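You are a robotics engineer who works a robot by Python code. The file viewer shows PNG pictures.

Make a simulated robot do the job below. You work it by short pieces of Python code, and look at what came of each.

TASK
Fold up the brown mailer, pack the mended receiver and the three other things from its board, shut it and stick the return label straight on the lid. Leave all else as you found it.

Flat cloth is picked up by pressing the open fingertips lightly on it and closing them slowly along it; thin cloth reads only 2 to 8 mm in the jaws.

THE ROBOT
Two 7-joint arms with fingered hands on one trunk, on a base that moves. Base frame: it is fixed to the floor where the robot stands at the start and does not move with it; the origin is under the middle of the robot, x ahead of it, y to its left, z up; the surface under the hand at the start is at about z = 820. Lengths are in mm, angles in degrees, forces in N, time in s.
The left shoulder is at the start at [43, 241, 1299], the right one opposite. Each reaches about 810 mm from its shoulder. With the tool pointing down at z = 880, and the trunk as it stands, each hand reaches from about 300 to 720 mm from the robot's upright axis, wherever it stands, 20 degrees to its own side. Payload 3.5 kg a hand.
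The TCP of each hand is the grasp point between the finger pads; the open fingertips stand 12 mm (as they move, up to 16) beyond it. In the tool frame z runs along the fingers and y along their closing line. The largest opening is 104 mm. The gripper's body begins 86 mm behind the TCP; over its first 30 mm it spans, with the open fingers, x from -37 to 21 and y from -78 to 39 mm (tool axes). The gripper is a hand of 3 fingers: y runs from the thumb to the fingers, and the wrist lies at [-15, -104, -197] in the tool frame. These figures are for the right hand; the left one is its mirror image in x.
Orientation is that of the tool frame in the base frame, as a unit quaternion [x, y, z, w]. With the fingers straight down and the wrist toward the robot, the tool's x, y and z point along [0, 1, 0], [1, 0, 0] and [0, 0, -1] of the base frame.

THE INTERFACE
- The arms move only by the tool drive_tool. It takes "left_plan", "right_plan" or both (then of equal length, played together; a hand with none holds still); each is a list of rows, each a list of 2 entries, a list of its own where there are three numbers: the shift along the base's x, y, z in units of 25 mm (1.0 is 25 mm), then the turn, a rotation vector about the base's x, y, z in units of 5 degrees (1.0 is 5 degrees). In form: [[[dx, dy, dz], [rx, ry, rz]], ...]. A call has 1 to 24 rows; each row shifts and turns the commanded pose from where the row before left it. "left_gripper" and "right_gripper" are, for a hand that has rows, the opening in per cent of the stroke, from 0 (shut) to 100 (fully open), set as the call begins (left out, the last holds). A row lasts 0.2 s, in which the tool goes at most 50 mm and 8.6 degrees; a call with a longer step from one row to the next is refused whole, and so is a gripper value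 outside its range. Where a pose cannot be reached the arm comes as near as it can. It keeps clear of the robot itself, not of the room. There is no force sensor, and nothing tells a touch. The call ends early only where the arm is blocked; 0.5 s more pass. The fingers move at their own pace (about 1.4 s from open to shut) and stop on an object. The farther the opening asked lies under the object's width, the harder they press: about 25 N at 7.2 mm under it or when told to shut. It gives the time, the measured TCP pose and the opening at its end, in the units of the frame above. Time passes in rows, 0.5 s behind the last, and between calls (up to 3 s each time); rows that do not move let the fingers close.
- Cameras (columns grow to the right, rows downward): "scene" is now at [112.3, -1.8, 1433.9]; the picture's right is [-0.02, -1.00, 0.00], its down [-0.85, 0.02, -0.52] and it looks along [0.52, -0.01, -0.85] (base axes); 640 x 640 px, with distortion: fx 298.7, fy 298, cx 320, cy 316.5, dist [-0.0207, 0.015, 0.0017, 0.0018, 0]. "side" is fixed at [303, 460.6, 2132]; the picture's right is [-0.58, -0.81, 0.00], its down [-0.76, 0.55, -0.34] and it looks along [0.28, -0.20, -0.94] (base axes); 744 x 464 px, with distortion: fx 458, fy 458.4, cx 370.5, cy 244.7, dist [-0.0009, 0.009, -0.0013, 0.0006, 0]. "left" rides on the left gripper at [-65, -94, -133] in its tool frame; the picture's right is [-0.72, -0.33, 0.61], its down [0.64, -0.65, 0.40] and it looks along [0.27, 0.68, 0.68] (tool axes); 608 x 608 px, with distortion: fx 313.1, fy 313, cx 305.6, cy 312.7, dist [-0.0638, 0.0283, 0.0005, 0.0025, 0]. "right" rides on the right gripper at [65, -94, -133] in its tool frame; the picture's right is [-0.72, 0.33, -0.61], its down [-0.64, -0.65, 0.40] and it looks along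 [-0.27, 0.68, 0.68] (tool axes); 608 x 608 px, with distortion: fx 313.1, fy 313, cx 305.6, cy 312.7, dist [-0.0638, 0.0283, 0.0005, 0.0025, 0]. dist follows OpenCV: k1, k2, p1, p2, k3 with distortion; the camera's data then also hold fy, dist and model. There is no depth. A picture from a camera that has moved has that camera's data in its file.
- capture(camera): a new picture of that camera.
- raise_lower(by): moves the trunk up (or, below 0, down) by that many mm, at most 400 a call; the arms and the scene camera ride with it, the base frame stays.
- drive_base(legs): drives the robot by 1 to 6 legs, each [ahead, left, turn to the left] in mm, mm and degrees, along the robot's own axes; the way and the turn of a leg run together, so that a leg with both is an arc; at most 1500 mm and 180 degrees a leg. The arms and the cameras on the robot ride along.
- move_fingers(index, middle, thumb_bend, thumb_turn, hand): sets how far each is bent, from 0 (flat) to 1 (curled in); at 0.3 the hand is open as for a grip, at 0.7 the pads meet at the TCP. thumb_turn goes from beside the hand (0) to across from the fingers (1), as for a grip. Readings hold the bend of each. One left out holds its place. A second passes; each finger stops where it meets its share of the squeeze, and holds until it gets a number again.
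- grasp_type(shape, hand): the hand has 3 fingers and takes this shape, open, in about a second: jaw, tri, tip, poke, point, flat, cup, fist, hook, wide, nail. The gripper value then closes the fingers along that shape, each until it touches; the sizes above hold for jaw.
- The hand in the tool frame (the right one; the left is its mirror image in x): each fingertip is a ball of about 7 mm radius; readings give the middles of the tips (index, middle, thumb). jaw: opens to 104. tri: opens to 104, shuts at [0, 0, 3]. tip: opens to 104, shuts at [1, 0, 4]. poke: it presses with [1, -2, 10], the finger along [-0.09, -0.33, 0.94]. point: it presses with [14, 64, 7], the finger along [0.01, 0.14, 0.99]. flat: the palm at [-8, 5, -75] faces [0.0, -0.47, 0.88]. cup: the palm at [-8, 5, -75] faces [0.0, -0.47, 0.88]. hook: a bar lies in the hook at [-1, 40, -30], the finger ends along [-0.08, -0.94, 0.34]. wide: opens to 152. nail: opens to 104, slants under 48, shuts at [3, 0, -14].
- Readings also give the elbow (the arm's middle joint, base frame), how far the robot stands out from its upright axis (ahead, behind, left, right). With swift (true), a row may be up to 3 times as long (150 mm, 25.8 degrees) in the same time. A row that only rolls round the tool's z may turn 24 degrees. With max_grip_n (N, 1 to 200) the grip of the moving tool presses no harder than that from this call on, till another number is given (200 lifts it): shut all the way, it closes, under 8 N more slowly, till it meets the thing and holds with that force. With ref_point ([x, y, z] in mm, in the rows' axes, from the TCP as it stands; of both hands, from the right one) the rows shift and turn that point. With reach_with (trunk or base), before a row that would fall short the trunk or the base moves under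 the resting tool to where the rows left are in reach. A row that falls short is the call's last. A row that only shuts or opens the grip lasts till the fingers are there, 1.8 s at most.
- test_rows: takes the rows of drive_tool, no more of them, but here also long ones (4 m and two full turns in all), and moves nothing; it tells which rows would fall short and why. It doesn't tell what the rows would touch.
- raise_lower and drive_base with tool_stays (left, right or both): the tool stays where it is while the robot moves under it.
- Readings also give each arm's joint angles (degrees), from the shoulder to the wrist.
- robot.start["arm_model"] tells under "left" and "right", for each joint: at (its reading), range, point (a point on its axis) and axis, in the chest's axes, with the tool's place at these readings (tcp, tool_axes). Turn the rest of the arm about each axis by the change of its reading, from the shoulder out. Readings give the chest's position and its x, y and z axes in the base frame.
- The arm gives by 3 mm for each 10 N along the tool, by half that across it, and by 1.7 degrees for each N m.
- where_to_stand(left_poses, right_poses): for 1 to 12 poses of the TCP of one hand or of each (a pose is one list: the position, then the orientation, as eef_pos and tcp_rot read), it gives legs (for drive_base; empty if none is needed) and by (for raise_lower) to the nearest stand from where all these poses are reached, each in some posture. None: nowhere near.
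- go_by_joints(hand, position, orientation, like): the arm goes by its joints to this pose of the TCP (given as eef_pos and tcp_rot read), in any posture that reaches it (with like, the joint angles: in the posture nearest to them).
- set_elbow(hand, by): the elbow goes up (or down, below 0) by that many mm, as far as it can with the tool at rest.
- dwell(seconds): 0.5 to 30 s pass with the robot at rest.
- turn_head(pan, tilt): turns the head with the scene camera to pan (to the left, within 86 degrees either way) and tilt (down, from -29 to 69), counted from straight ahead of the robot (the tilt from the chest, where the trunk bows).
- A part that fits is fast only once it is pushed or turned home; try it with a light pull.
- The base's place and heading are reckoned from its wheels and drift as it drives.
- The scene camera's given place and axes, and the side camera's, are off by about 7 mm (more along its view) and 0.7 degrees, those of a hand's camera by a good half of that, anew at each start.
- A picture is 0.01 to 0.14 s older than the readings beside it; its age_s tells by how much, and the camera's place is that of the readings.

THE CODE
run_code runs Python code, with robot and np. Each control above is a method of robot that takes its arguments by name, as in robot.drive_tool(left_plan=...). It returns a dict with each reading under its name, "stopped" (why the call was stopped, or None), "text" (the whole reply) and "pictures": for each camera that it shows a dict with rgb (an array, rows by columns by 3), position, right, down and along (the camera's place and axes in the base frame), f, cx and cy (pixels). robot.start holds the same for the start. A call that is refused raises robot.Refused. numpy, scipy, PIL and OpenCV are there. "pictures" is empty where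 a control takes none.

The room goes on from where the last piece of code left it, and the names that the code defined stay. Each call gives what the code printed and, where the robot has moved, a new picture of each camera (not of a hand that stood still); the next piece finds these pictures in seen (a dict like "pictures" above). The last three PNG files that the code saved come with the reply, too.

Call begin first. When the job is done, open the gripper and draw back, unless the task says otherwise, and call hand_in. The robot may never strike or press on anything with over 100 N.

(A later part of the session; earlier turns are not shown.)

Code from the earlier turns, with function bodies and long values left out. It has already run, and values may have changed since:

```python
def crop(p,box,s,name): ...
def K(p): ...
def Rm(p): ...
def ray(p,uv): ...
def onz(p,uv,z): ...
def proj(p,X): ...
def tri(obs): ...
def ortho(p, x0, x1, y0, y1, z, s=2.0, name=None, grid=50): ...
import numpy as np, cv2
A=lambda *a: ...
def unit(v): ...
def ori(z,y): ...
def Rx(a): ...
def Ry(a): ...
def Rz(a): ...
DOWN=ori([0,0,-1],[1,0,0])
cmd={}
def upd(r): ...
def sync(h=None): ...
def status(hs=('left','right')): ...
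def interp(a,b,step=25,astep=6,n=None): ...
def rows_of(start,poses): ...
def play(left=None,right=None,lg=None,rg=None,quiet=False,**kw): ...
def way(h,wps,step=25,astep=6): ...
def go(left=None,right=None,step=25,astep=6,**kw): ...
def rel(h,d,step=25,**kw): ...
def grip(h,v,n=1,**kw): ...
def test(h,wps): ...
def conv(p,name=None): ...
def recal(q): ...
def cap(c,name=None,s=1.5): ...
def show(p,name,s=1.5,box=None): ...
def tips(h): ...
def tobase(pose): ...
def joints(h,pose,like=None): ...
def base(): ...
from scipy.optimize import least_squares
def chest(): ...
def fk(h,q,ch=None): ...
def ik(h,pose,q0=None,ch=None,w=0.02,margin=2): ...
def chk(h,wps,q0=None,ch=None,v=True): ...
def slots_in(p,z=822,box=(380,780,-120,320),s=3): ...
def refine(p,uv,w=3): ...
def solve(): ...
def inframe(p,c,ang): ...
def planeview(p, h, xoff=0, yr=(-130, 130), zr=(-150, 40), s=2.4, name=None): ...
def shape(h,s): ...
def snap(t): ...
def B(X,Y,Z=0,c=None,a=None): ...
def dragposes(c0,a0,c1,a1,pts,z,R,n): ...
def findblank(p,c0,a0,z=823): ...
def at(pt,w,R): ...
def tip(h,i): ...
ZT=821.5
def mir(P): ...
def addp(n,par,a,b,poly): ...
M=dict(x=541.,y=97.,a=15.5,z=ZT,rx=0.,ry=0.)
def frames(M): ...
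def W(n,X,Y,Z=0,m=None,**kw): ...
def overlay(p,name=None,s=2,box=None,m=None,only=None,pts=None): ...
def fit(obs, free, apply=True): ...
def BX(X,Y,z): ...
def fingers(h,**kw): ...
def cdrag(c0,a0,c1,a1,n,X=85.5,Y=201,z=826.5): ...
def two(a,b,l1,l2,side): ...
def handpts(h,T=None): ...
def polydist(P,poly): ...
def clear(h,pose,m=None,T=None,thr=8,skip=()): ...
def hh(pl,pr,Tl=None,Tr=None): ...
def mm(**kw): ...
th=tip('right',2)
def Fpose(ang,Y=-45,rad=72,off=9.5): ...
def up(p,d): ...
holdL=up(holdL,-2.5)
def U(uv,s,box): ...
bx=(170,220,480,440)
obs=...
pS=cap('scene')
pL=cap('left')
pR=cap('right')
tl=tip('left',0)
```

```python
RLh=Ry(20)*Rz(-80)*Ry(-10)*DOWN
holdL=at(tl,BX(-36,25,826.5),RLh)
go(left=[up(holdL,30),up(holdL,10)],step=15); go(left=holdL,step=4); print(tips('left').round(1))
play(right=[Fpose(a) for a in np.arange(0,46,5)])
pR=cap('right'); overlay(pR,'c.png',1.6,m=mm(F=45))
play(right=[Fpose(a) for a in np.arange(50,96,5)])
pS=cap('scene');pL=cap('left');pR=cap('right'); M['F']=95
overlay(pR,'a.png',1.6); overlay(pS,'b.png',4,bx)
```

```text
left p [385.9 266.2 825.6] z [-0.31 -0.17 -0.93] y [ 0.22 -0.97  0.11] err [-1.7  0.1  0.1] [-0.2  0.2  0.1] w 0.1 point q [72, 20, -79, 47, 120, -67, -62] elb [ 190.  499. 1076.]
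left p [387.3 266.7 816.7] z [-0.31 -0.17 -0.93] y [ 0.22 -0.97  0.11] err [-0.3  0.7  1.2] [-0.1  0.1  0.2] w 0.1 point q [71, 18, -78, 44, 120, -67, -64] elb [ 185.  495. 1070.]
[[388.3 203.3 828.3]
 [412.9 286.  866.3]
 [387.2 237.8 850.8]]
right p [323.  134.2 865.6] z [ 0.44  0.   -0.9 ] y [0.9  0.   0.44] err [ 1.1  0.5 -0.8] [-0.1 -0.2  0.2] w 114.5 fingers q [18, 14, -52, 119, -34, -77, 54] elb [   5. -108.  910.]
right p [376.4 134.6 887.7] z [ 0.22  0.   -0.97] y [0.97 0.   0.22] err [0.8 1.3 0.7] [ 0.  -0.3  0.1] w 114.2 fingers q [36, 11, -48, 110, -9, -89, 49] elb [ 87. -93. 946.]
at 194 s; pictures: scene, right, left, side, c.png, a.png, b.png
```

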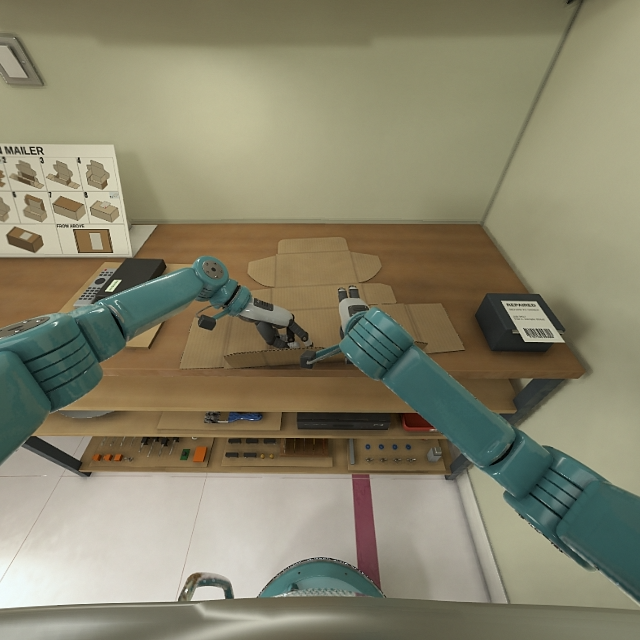

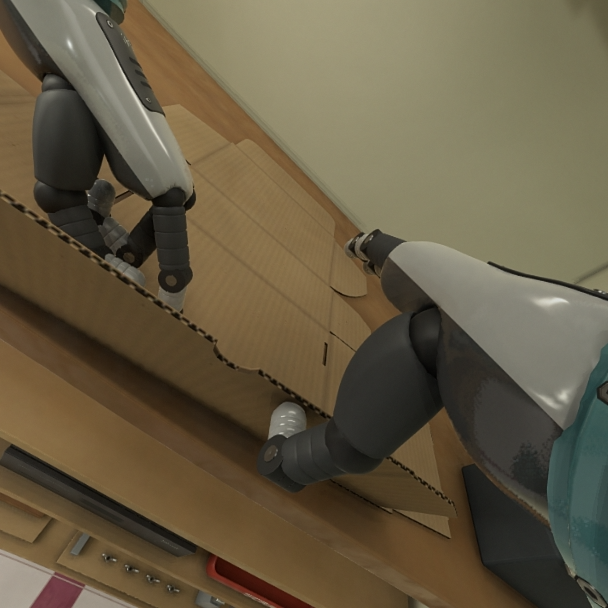

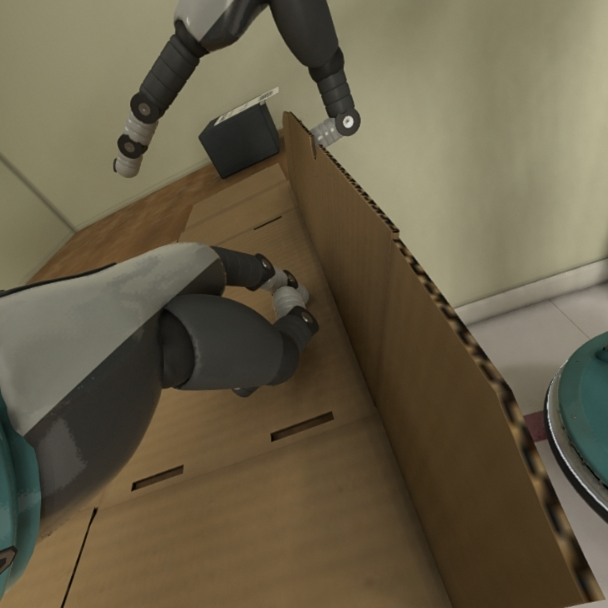

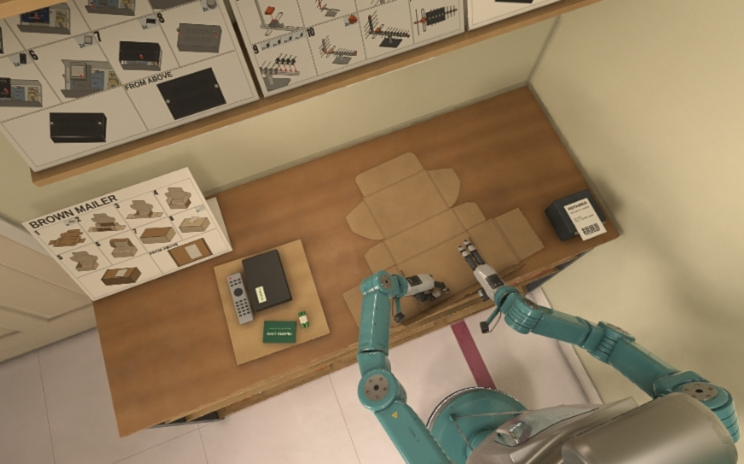

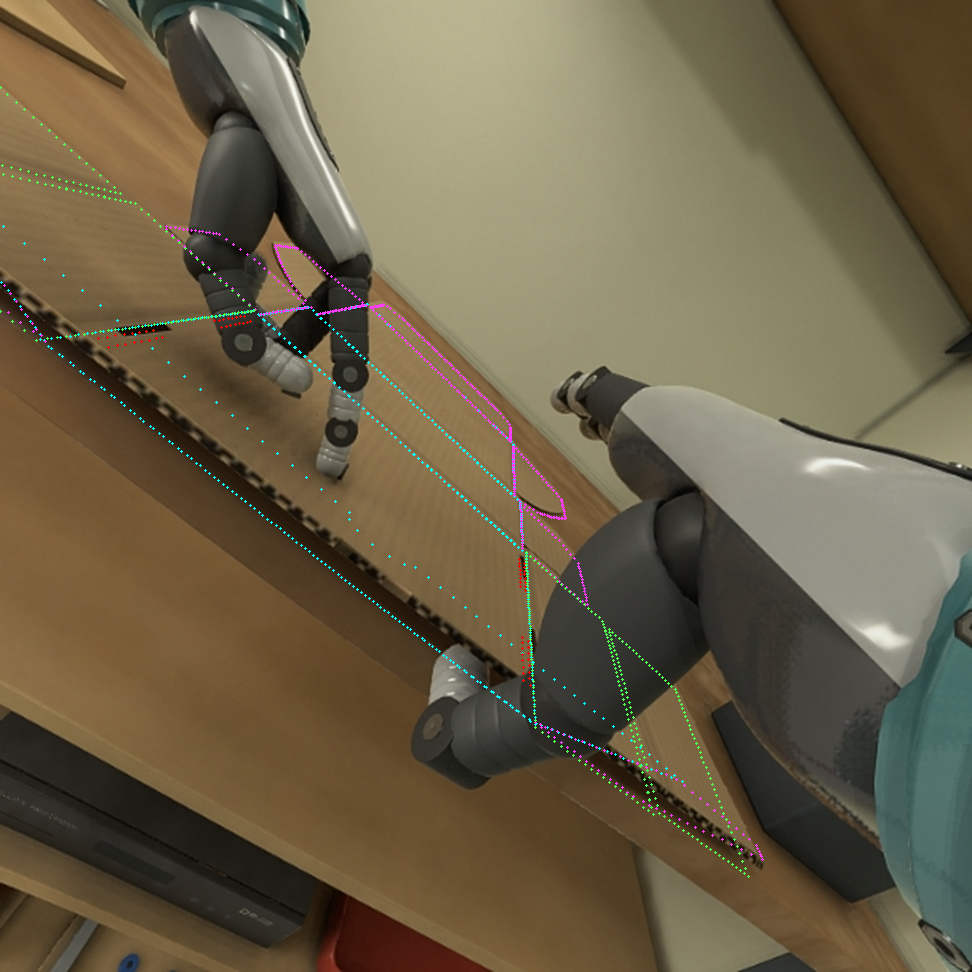

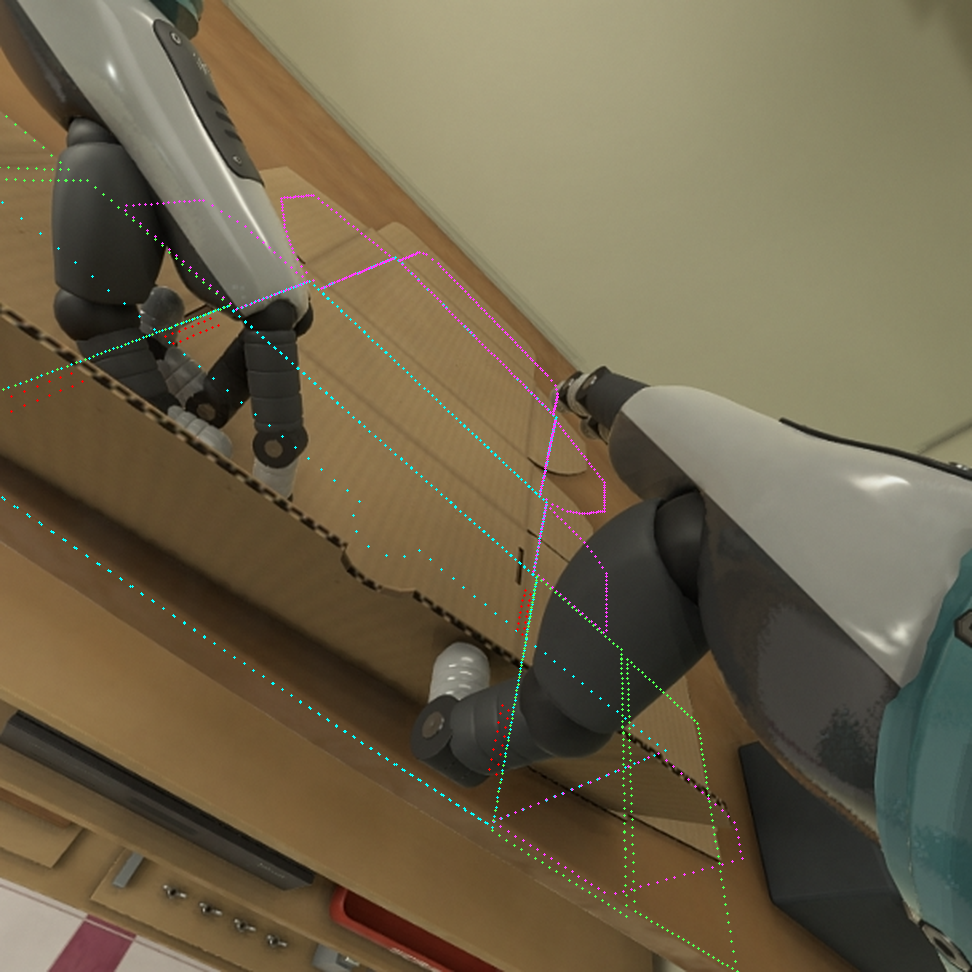

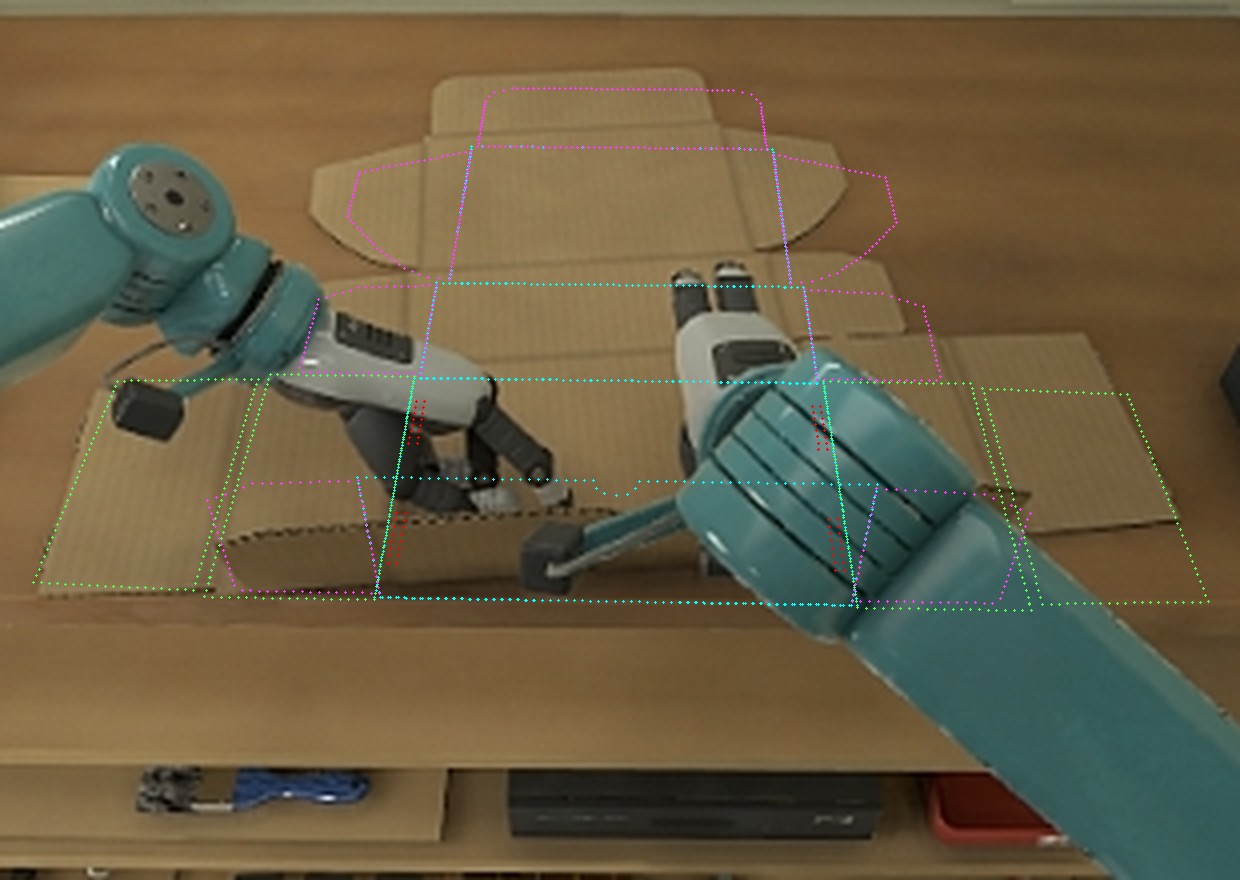

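```python
obs=[(pS,'Ir',(-73,-302.5),U((1179,519),4,bx)),(pS,'Il',(-73,302.5),U((39,595),4,bx)),(pS,'Ir',(73,-302.5),U((1087,335),4,bx)),(pS,'Wl',(286,190),U((313,173),4,bx)),(pS,'Wr',(286,-190),U((834,145),4,bx)),
(pR,'F',(-166.5,10.5),U((342,548),1.6,(0,0))),(pR,'F',(-166.5,-10.5),U((416,594),1.6,(0,0))),(pR,'base',(41.5,-116.6),U((520,566),1.6,(0,0))),
(pL,'base',(-41.5,116.6),(302,426)),(pL,'base',(41.5,116.6),(158,478)),(pL,'F',(-166.5,120),(395,235))]
fit(obs,['x','y','a','F'])
overlay(pL,'c.png',1.6)
a0=M['F']
play(right=way('right',Fpose(a0),10)+[Fpose(a) for a in np.arange(a0,15,-7)])
pS=cap('scene');pL=cap('left');pR=cap('right')
overlay(pL,'a.png',1.6); overlay(pS,'b.png',4,bx)
```

```text
{'x': 445.6, 'y': 183.7, 'a': 4.0, 'F': 73.8} res [[0.4, 2.9], [-0.9, -2.0], [0.3, 1.7], [2.7, -1.2], [1.7, 1.0], [1.6, -3.7], [-3.9, -3.8], [-0.1, 3.3], [-2.5, 3.3], [-6.5, 0.5], [1.3, -13.8]]
right p [334.4 129.2 839. ] z [ 0.45  0.   -0.89] y [0.89 0.   0.45] err [1.4 2.5 3. ] [0.1 0.1 0.1] w 113.1 fingers q [22, 18, -58, 114, -34, -74, 64] elb [  21. -134.  917.]
at 197 s; pictures: scene, right, side, c.png, a.png, b.png
```

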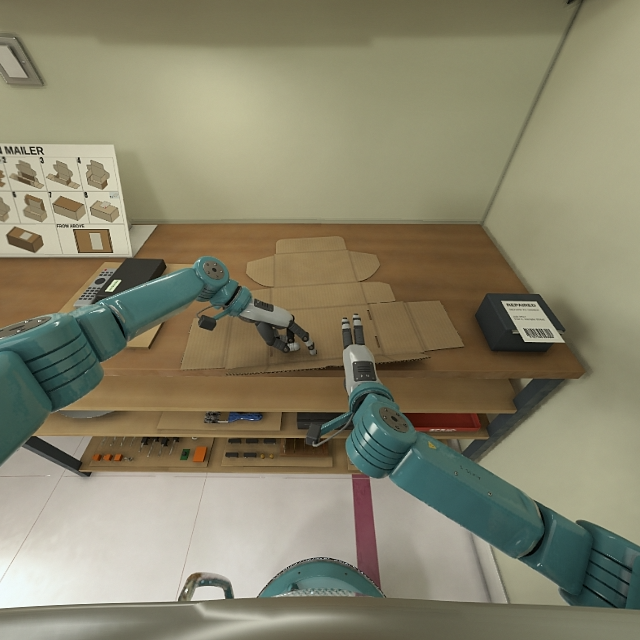

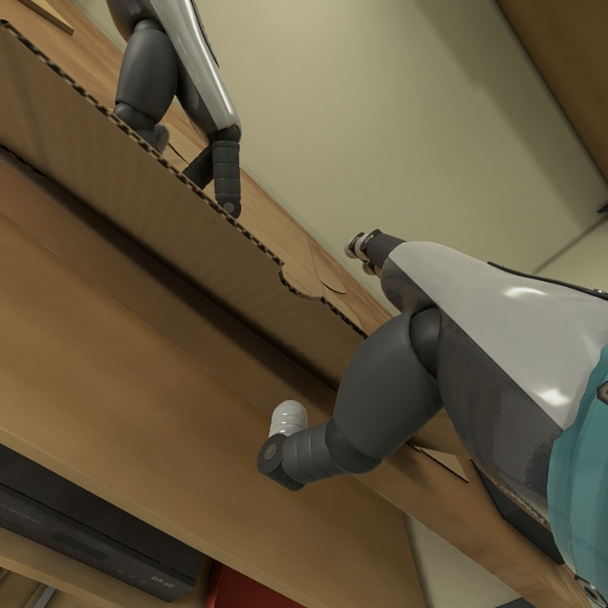

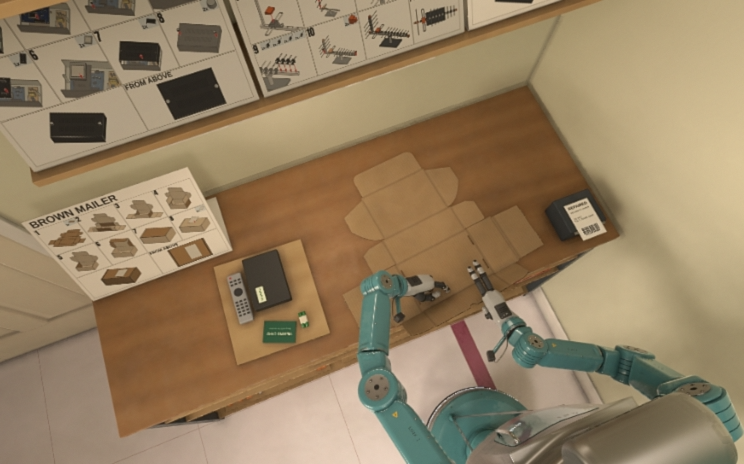

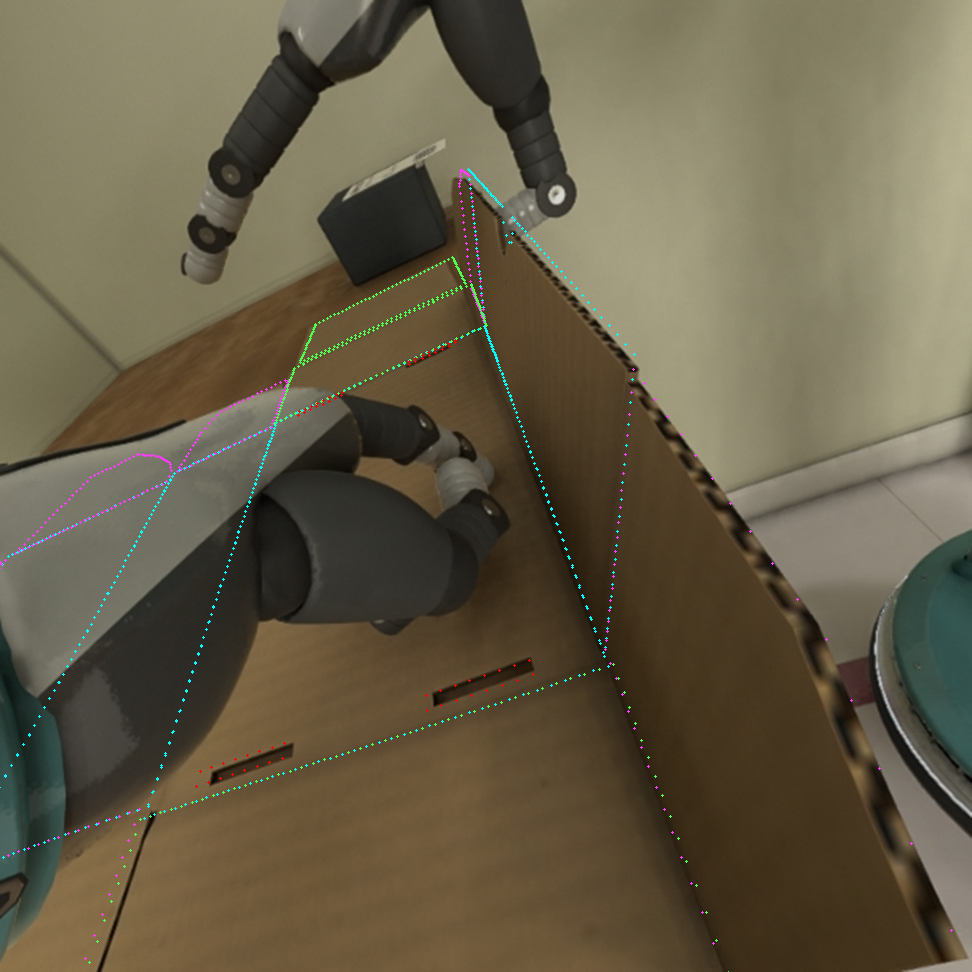

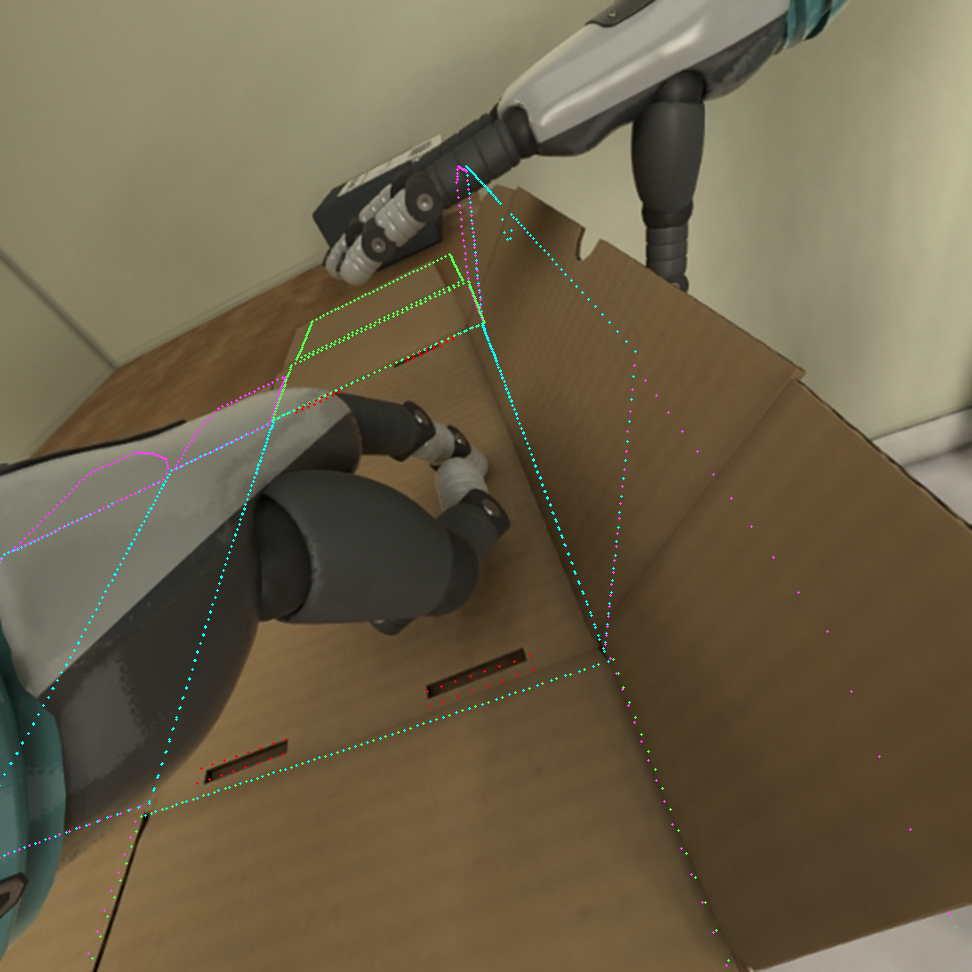

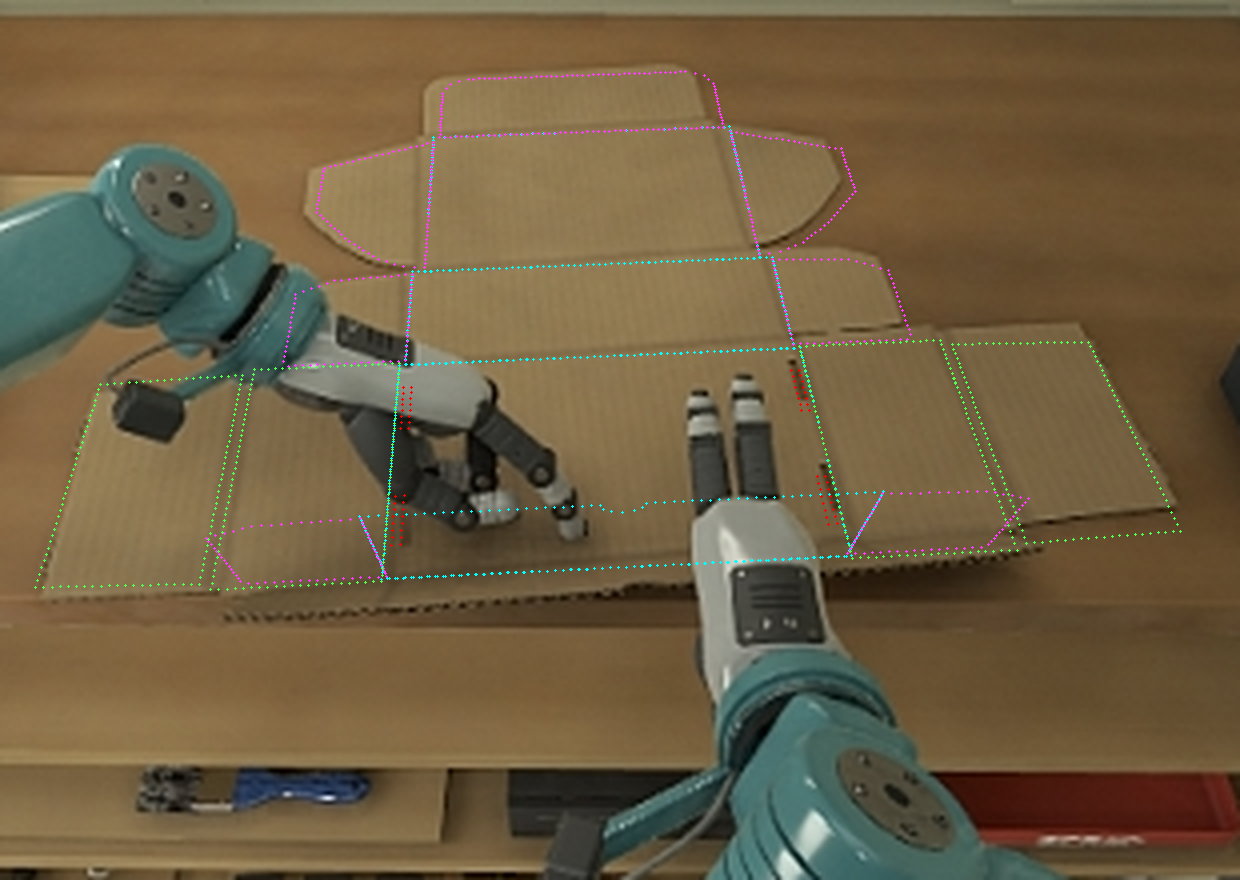

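```python
def autoslots(pics,apply=True,tol=14):
    obs=[]
    for p in pics:
        for c,l,v in slots_in(p,823,(M['x']-130,M['x']+130,M['y']-180,M['y']+180)):
            for sx in (1,-1):
                for sy in (1,-1):
                    if np.linalg.norm(c-BX(sx*41.5,sy*116.6,0)[:2])<tol: obs.append((c,(sx*41.5,sy*116.6),1.0 if p['name']!='scene' else .6))
    if len(set(o[1] for o in obs))<2: print('few slots',obs); return
    f=lambda x: np.concatenate([(B(o[1][0],o[1][1],0,x[:2],x[2])[:2]-o[0])*o[2] for o in obs])
    s=least_squares(f,[M['x'],M['y'],M['a']],loss='soft_l1'); print('pose',s.x.round(1),'n',len(obs),'res',np.abs(f(s.x)).max().round(1))
    if apply: M.update(x=s.x[0],y=s.x[1],a=s.x[2])
autoslots([pS,pL,pR])
fit([(pL,'F',(-166.5,120),U((803,372),1.6,(0,0))),(pL,'F',(-166.5,10.5),U((600,239),1.6,(0,0))),(pR,'F',(-166.5,10.5),(282,266)),(pR,'F',(-166.5,-10.5),(324,299))],['F'])
c,C=chest()
TJ=A([[-6,58,3],[11,58.6,4.2],[-.6,-59.5,2]])
for dx in (0,60,100):
    ch=(c+A(dx,0,0),C); print('dx',dx)
    for yaw in (-70,-85):
        chk('left',(BX(105,20,830),Rz(yaw)*Ry(-1.3)*DOWN),ch=ch)
    chk('left',at(tl,BX(100,0,827),Rz(-75)*Ry(-20)*DOWN),ch=ch)
```

```text
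pose [449.3 182.5   6.8] n 3 res 0.5
{'F': 47.5} res [[11.2, -16.4], [4.5, -7.0], [7.3, 0.2], [1.2, -1.5]]
dx 0
left [551. 215. 830.] ep 32 er 7 [78, -5, -67, 11, 99, -51, -71] elb [ 208.  371. 1111.] wr [ 472.  326. 1030.]
left [551. 215. 830.] ep 46 er 10 [79, -5, -66, 11, 100, -57, -84] elb [ 210.  374. 1114.] wr [ 475.  330. 1036.]
left [546. 253. 806.] ep 35 er 7 [72, 3, -58, 11, 118, -54, -97] elb [ 202.  414. 1081.] wr [459. 408. 972.]
dx 60
left [551. 215. 830.] ep 0 er 0 [79, -1, -83, 20, 112, -53, -65] elb [ 269.  392. 1105.] wr [ 528.  322. 1025.]
left [551. 215. 830.] ep 14 er 3 [79, -5, -72, 11, 107, -63, -84] elb [ 268.  372. 1111.] wr [ 532.  327. 1029.]
left [546. 253. 806.] ep 3 er 1 [71, 4, -66, 11, 127, -60, -99] elb [ 258.  419. 1073.] wr [513. 416. 957.]
dx 100
left [551. 215. 830.] ep 0 er 0 [77, 14, -87, 54, 101, -46, -44] elb [ 303.  472. 1096.] wr [ 528.  322. 1025.]
left [551. 215. 830.] ep 0 er 0 [77, 6, -83, 35, 111, -59, -71] elb [ 308.  430. 1097.] wr [ 557.  325. 1025.]
left [546. 253. 806.] ep 0 er 0 [63, 21, -69, 49, 120, -48, -81] elb [ 268.  507. 1043.] wr [518. 417. 956.]
at 197 s; pictures: none, as the robot has not moved
```

```python
M['F']=47.5
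def liftK(b,F):
    k=BX(78.5,0,ZT); c0=k+(Rz(M['a'])*Ry(b)).apply([-78.5,0,0])
    return mm(x=c0[0],y=c0[1],z=c0[2],ry=b,K=b,F=F)
def Kpose(b,F=None,Y=-22,rad=70):
    F=np.interp(b,[0,10],[47,56]) if F is None else F
    m=liftK(b,F); tilt=np.interp(b,[0,55],[28,18])
    return at(th,W('F',-78.5-rad,Y,-9.5,m=m),Rz(M['a']+15)*Ry(-tilt)*DOWN),m
hK=(BX(103,8,829),Rz(M['a']-84)*Ry(-1.3)*DOWN)
ch=(c+A(85,0,0),C); chk('left',hK,ch=ch)
for b in (0,20,40,55):
    p,m=Kpose(b); print(b,clear('right',p,m),clear('left',hK,m,T=TJ,skip=('K',)),hh(hK,p,Tl=TJ)); chk('right',p,ch=ch)
```

```text
left [551. 203. 829.] ep 0 er 0 [78, 4, -84, 33, 110, -54, -64] elb [ 293.  419. 1098.] wr [ 541.  312. 1024.]
0 {'F:thumb': 2} {'table:index': 0, 'table:middle': -1, 'table:thumb': -1} (80, 'cam', 'index')
right [352. 156. 868.] ep 0 er 0 [22, 30, -64, 130, -24, -66, 56] elb [  99. -187.  937.] wr [186.  73. 993.]
20 {'F:thumb': 2} {'table:index': 0, 'table:middle': -1, 'table:thumb': -1} (66, 'cam', 'index')
right [389. 161. 941.] ep 0 er 0 [35, 24, -57, 133, -5, -80, 46] elb [ 159. -159.  952.] wr [ 231.   81. 1077.]
40 {'F:thumb': 2} {'table:index': 0, 'table:middle': -1, 'table:thumb': -1} (52, 'wrist', 'index')
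right [440. 167. 991.] ep 0 er 0 [46, 17, -49, 125, 9, -87, 40] elb [ 212. -127.  980.] wr [ 290.   90. 1138.]
55 {'F:thumb': 2} {'F:cam': 5, 'table:index': 0, 'table:middle': -1, 'table:thumb': -1} (49, 'wrist', 'index')
right [ 488.  172. 1015.] ep 0 er 0 [53, 13, -44, 113, 16, -86, 34] elb [ 243. -103. 1006.] wr [ 345.   99. 1170.]
at 197 s; pictures: none, as the robot has not moved
```

```python
go(left=[up(holdL,(15,0,60)),(A(400,330,960),Rz(-60)*Ry(-10)*DOWN)],right=[up(cmd['right'],(-25,0,0)),up(cmd['right'],(-40,-20,110)),(A(330,40,980),Rz(20)*Ry(-20)*DOWN)],quiet=True)
shape('left','jaw')
r=upd(robot.drive_base(legs=[[85,0,0]])); sync(); print(base()); status()
def look(h=('scene','left','right')):
    global pS,pL,pR
    out=[]
    if 'scene' in h: pS=cap('scene'); out.append(pS)
    if 'left' in h: pL=cap('left'); out.append(pL)
    if 'right' in h: pR=cap('right'); out.append(pR)
    return out
autoslots(look())
```

```text
jaw [[-6.3, 54.5, 3.4], [11.6, 53.6, 4.0], [-2.2, -54.2, 2.4]] [0.32, 0.34, 0.32, 0.96] 96.7
[-57.92534264 180.36647327   1.        ]
left p [485.7 331.5 962.1] z [ 0.08 -0.14 -0.99] y [ 0.5  -0.85  0.17] err [0. 0. 0.] [0. 0. 0.] w 102.7 jaw q [84, 50, -83, 96, 97, -43, -21] elb [ 216.  637. 1154.]
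right p [414.9  42.1 982.1] z [ 0.32  0.12 -0.94] y [0.88 0.33 0.34] err [0. 0. 0.] [0. 0. 0.] w 113.1 fingers q [32, 39, -32, 138, 22, -79, 36] elb [ 141. -234.  985.]
pose [451.5 182.1   6.1] n 9 res 0.9
at 202 s; pictures: scene, right, left, side
```

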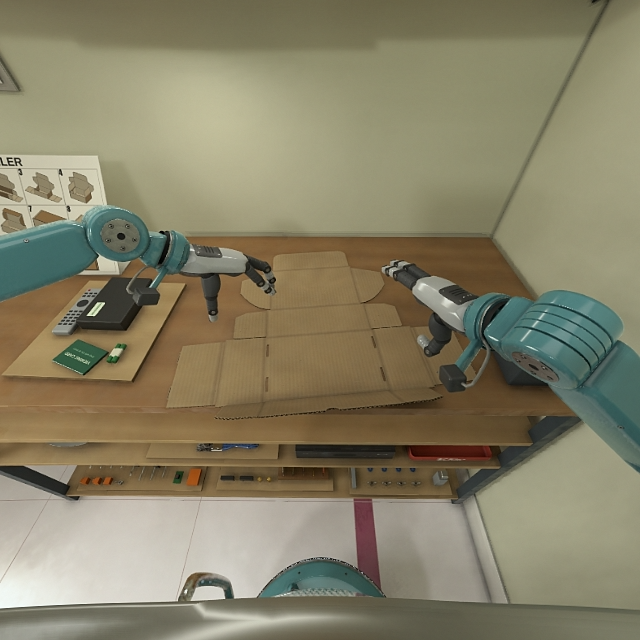

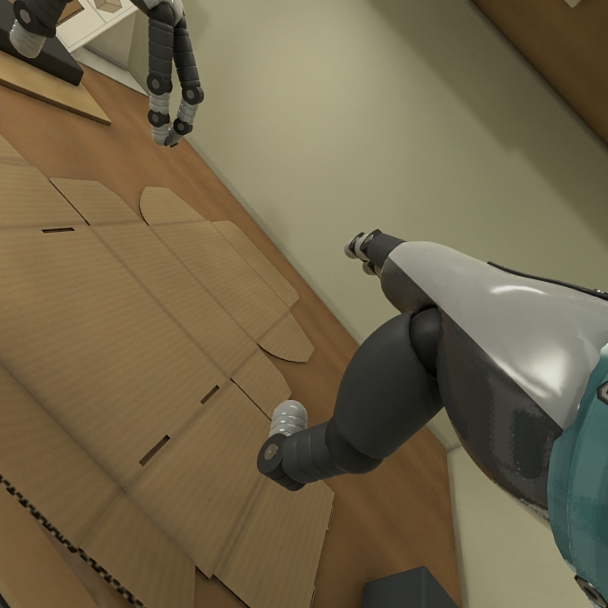

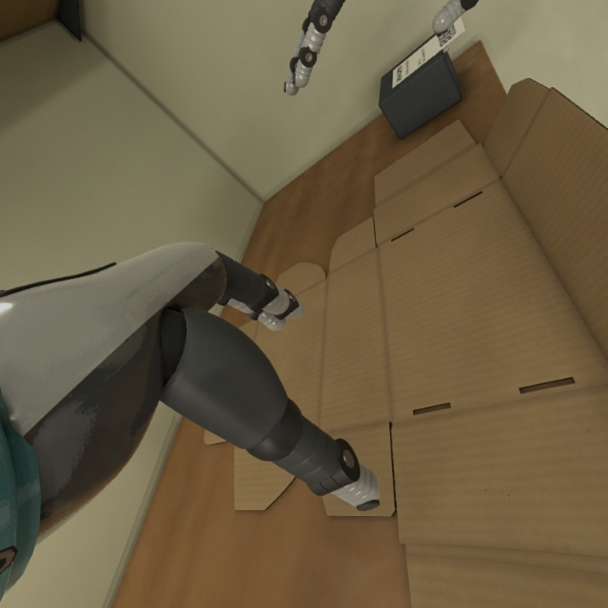

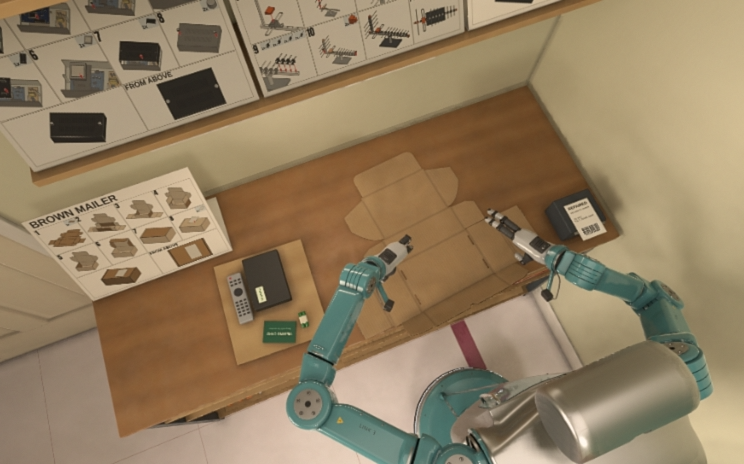

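```python
hK=(BX(103,8,829),Rz(M['a']-84)*Ry(-1.3)*DOWN)
p0=Kpose(0)[0]; pre=up(p0,(-28,0,-10))
print(test('left',[up(hK,50),hK]).split('\n')[0], test('right',[up(pre,(-10,0,70)),pre,p0]+[Kpose(b)[0] for b in (10,25,40,50)]).split('\n')[0])
go(left=[up(hK,50),up(hK,12)],lg=100,quiet=True); go(left=hK,step=4); print(tips('left').round(1))
go(right=[up(pre,(-10,0,70)),pre],quiet=True); go(right=up(p0,(0,0,-4)),step=8)
play(right=[Kpose(b)[0] for b in np.arange(0,26,2.5)])
look(); bx=(150,220,480,440); overlay(pS,'b.png',3,bx,m=Kpose(25)[1])
```

```text
every row is in reach right hand would fall short: row 1 (row 1: the arm would meet the robot's body; short by 9.0 mm and 0.0 degrees; another posture of the arm reaches the last pose; with reach_with the robot looks for a place from which the rows are in reach)
left p [555.2 201.2 832.2] z [ 0.01 -0.03 -1.  ] y [ 0.21 -0.98  0.03] err [2.1 0.2 3.2] [-0.4 -0.3 -0. ] w 96.4 jaw q [77, 1, -77, 27, 105, -57, -67] elb [ 292.  402. 1096.]
[[560.5 146.5 830.4]
 [577.8 146.1 830.1]
 [542.6 260.7 828.8]]
["right hand out of reach, approached as far as the arm can: row 7 (row 7: the arm would meet the robot's body; short by 7.0 mm and 0.0 degrees)"]
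STOPPED: None
right p [320.9 149.4 930.7] z [ 0.43  0.16 -0.89] y [0.83 0.32 0.46] err [-4.6 -7.4 72.5] [-0.4  0.5 -0.2] w 113.1 fingers q [16, 24, -56, 143, -22, -78, 40] elb [  73. -157.  919.]
Traceback (most recent call last):
  File "code44", line 6, in <module>
    go(right=[up(pre,(-10,0,70)),pre],quiet=True); go(right=up(p0,(0,0,-4)),step=8)
    ~~^^^^^^^^^^^^^^^^^^^^^^^^^^^^^^^^^^^^^^^^^^^
RuntimeError: stopped
at 207 s; pictures: scene, right, left, side
```

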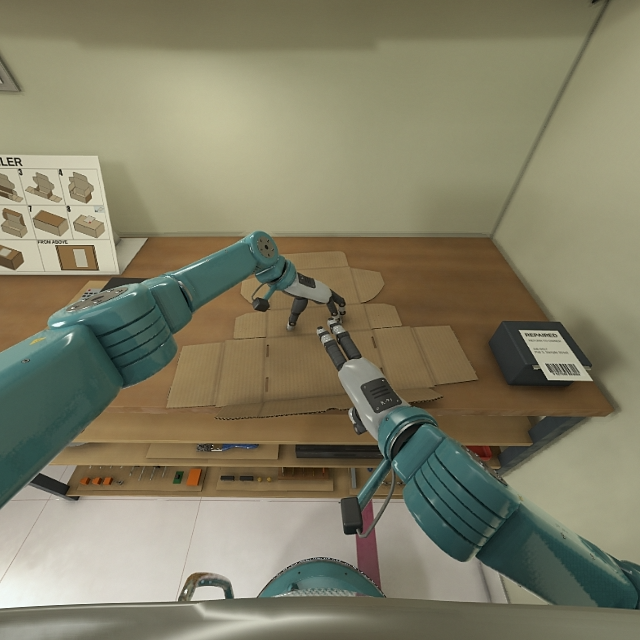

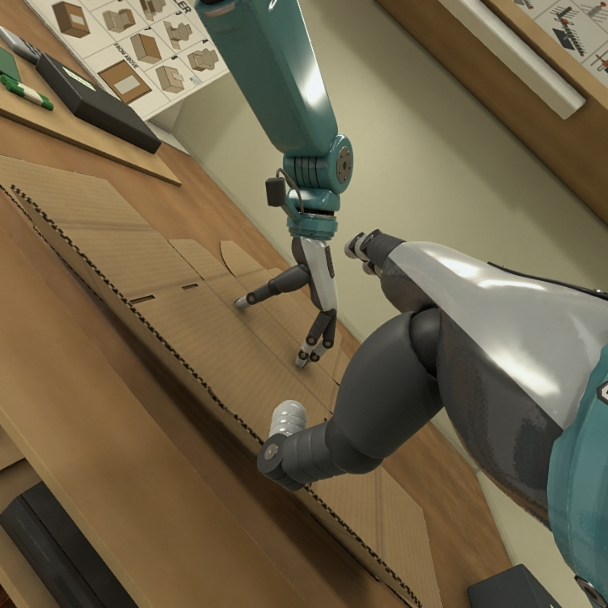

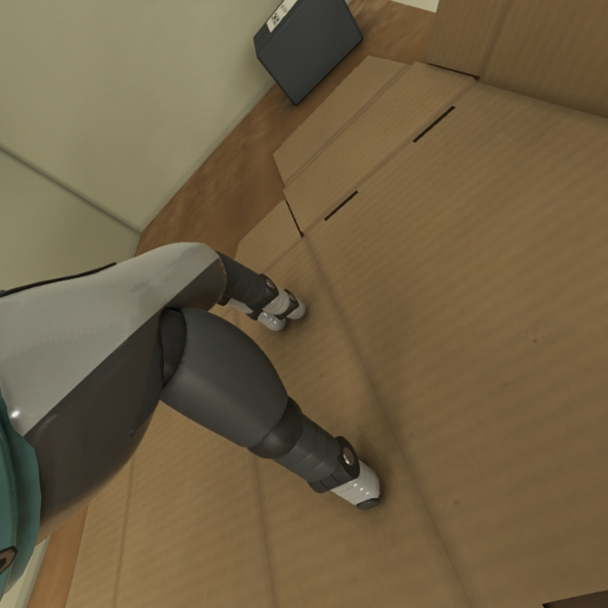

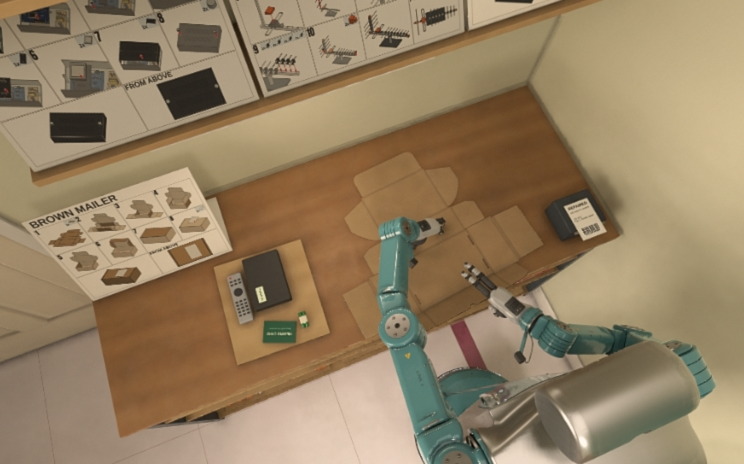

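```python
def ok(h,wps):
    if isinstance(wps,tuple): wps=[wps]
    if len(wps)>24: wps=[wps[i] for i in np.unique(np.linspace(0,len(wps)-1,24).round().astype(int))]
    t=test(h,wps).split('\n')[0]
    if 'every row' not in t: print(t); return False
    return True
_play=play
def play(left=None,right=None,check=True,**kw):
    if check:
        for h,v in (('left',left),('right',right)):
            if v is not None and (len(v)>1 and np.linalg.norm(A(v[-1][0])-cmd[h][0])>0 or len(v)>3) and not ok(h,list(v)): raise RuntimeError('would fall short')
    return _play(left=left,right=right,**kw)
print(tips('right').round(), W('F',-166.5,-22).round(), (pre[0]+pre[1].apply(th)).round())
go(right=[up(pre,(-3,0,40)),pre],step=15); go(right=up(p0,(0,0,-4)),step=8)
play(right=[Kpose(b)[0] for b in np.arange(0,26,2.5)])
look(); bx=(150,220,480,440); overlay(pS,'b.png',3,bx,m=Kpose(25)[1])
```

```text
[[387. 187. 996.]
 [405. 170. 996.]
 [288. 138. 929.]] [317. 145. 886.] [293. 146. 856.]
right p [324.3 159.3 856.9] z [ 0.44  0.17 -0.88] y [0.82 0.32 0.48] err [-1.2  2.5 -1.3] [ 0.2 -0.3 -0.1] w 113.1 fingers q [10, 26, -58, 131, -31, -62, 50] elb [  41. -164.  916.]
right p [351.2 159.9 863.2] z [ 0.44  0.17 -0.88] y [0.82 0.32 0.48] err [-2.4  3.2 -1. ] [ 0.2 -0.3 -0.1] w 113.1 fingers q [15, 25, -57, 128, -26, -62, 49] elb [  66. -163.  920.]
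right p [398.5 163.9 954.1] z [ 0.38  0.15 -0.91] y [0.85 0.33 0.41] err [-3.9  1.9 -0.7] [ 0.6 -0.3  0.2] w 113.8 fingers q [32, 18, -50, 132, -4, -82, 38] elb [ 152. -132.  937.]
at 214 s; pictures: scene, right, left, side, b.png
```

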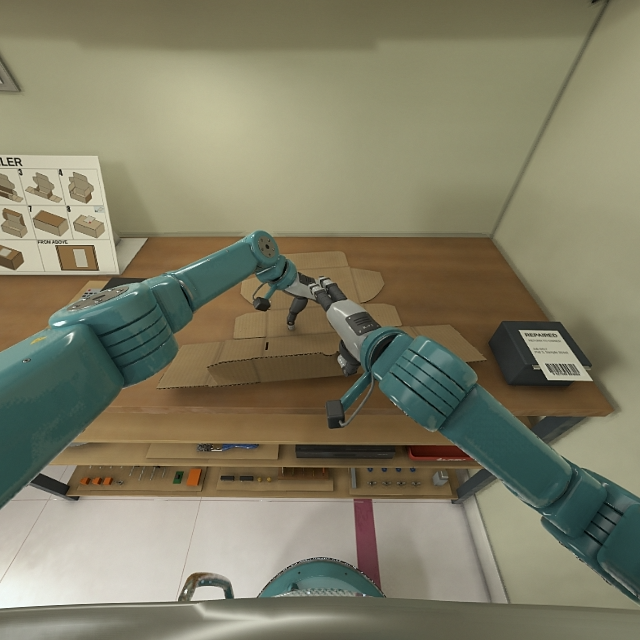

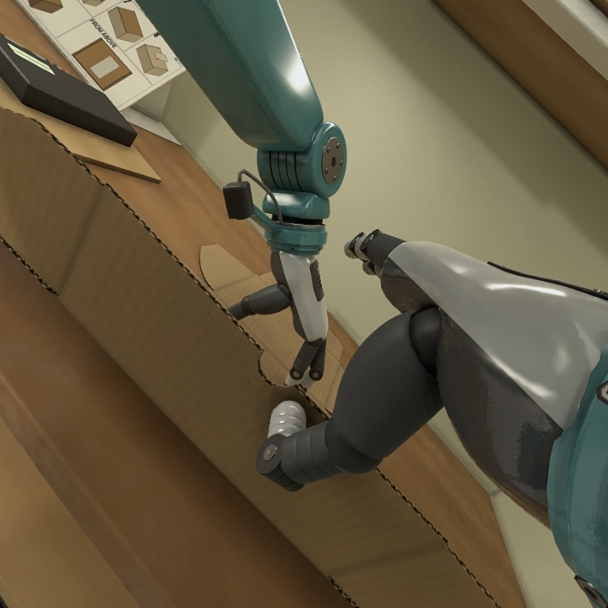

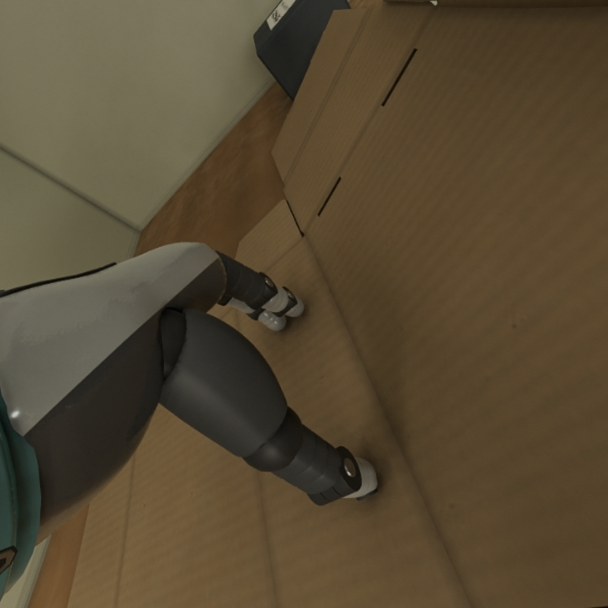

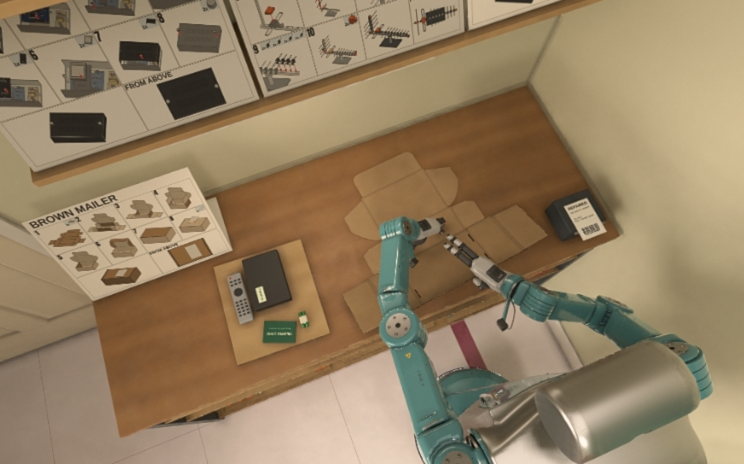

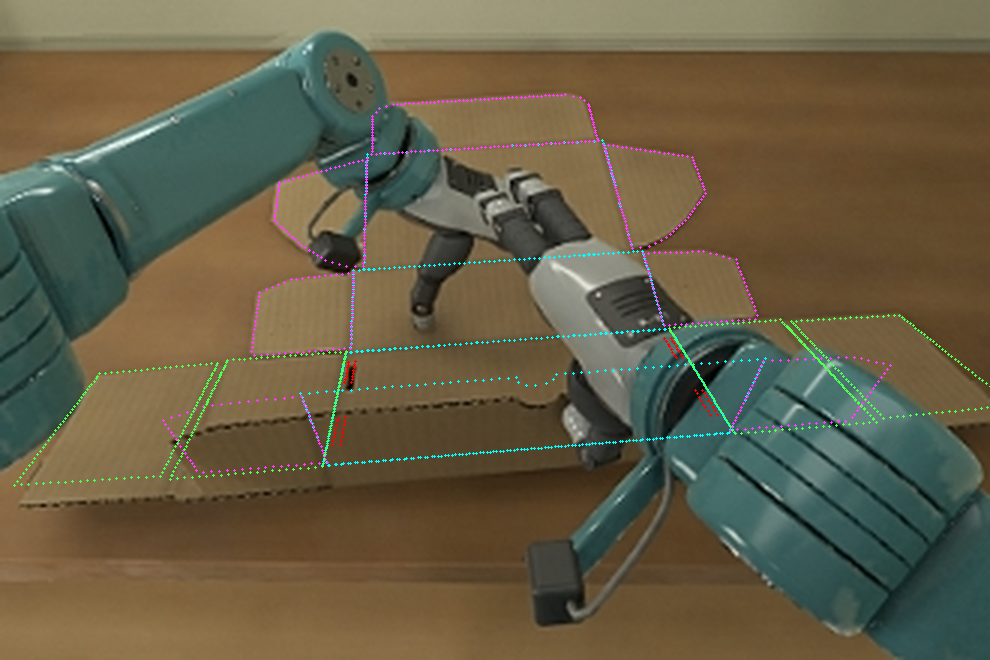

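```python
def fitK(obs,b0,F0):
    def f(x):
        m=liftK(*x); return np.concatenate([proj(p,W(n,*P,m=m))[0]-A(uv) for p,n,P,uv in obs])
    s=least_squares(f,[b0,F0]); print(s.x.round(1),f(s.x).round(1)); return s.x
b,F_=fitK([(pS,'Il',(-73,302.5),U((21,504),3,bx)),(pS,'F',(-165,120),U((310,413),3,bx)),(pR,'F',(-165,10.5),(261,348)),(pR,'F',(-165,120),(108,184)),(pR,'base',(-80,123),(60,296))],20,60)
R_,t_=frames(liftK(b,F_))['F']; print((tips('right')[2]-t_)@R_)
play(right=[Kpose(bb,F=F_+1,rad=r_)[0] for bb,r_ in zip(np.linspace(b,52,13),np.interp(np.arange(13),[0,3],[70,62]))])
look(); overlay(pS,'b.png',3,(150,190,500,420),m=liftK(52,F_))
```

```text
[21.1 60.9] [-0.7 -1.4 -1.9 -0.6  3.5  3.7 -0.   0.4 -3.6 -3.2]
[-157.06972076  -20.08238439   -9.54174279]
right p [ 481.3  173.2 1002.9] z [ 0.3   0.12 -0.95] y [0.88 0.34 0.32] err [-2.8  2.5  0.7] [ 0.2 -0.2  0. ] w 113.7 fingers q [50, 12, -44, 114, 12, -86, 34] elb [ 229. -101.  991.]
at 219 s; pictures: scene, right, side, b.png
```

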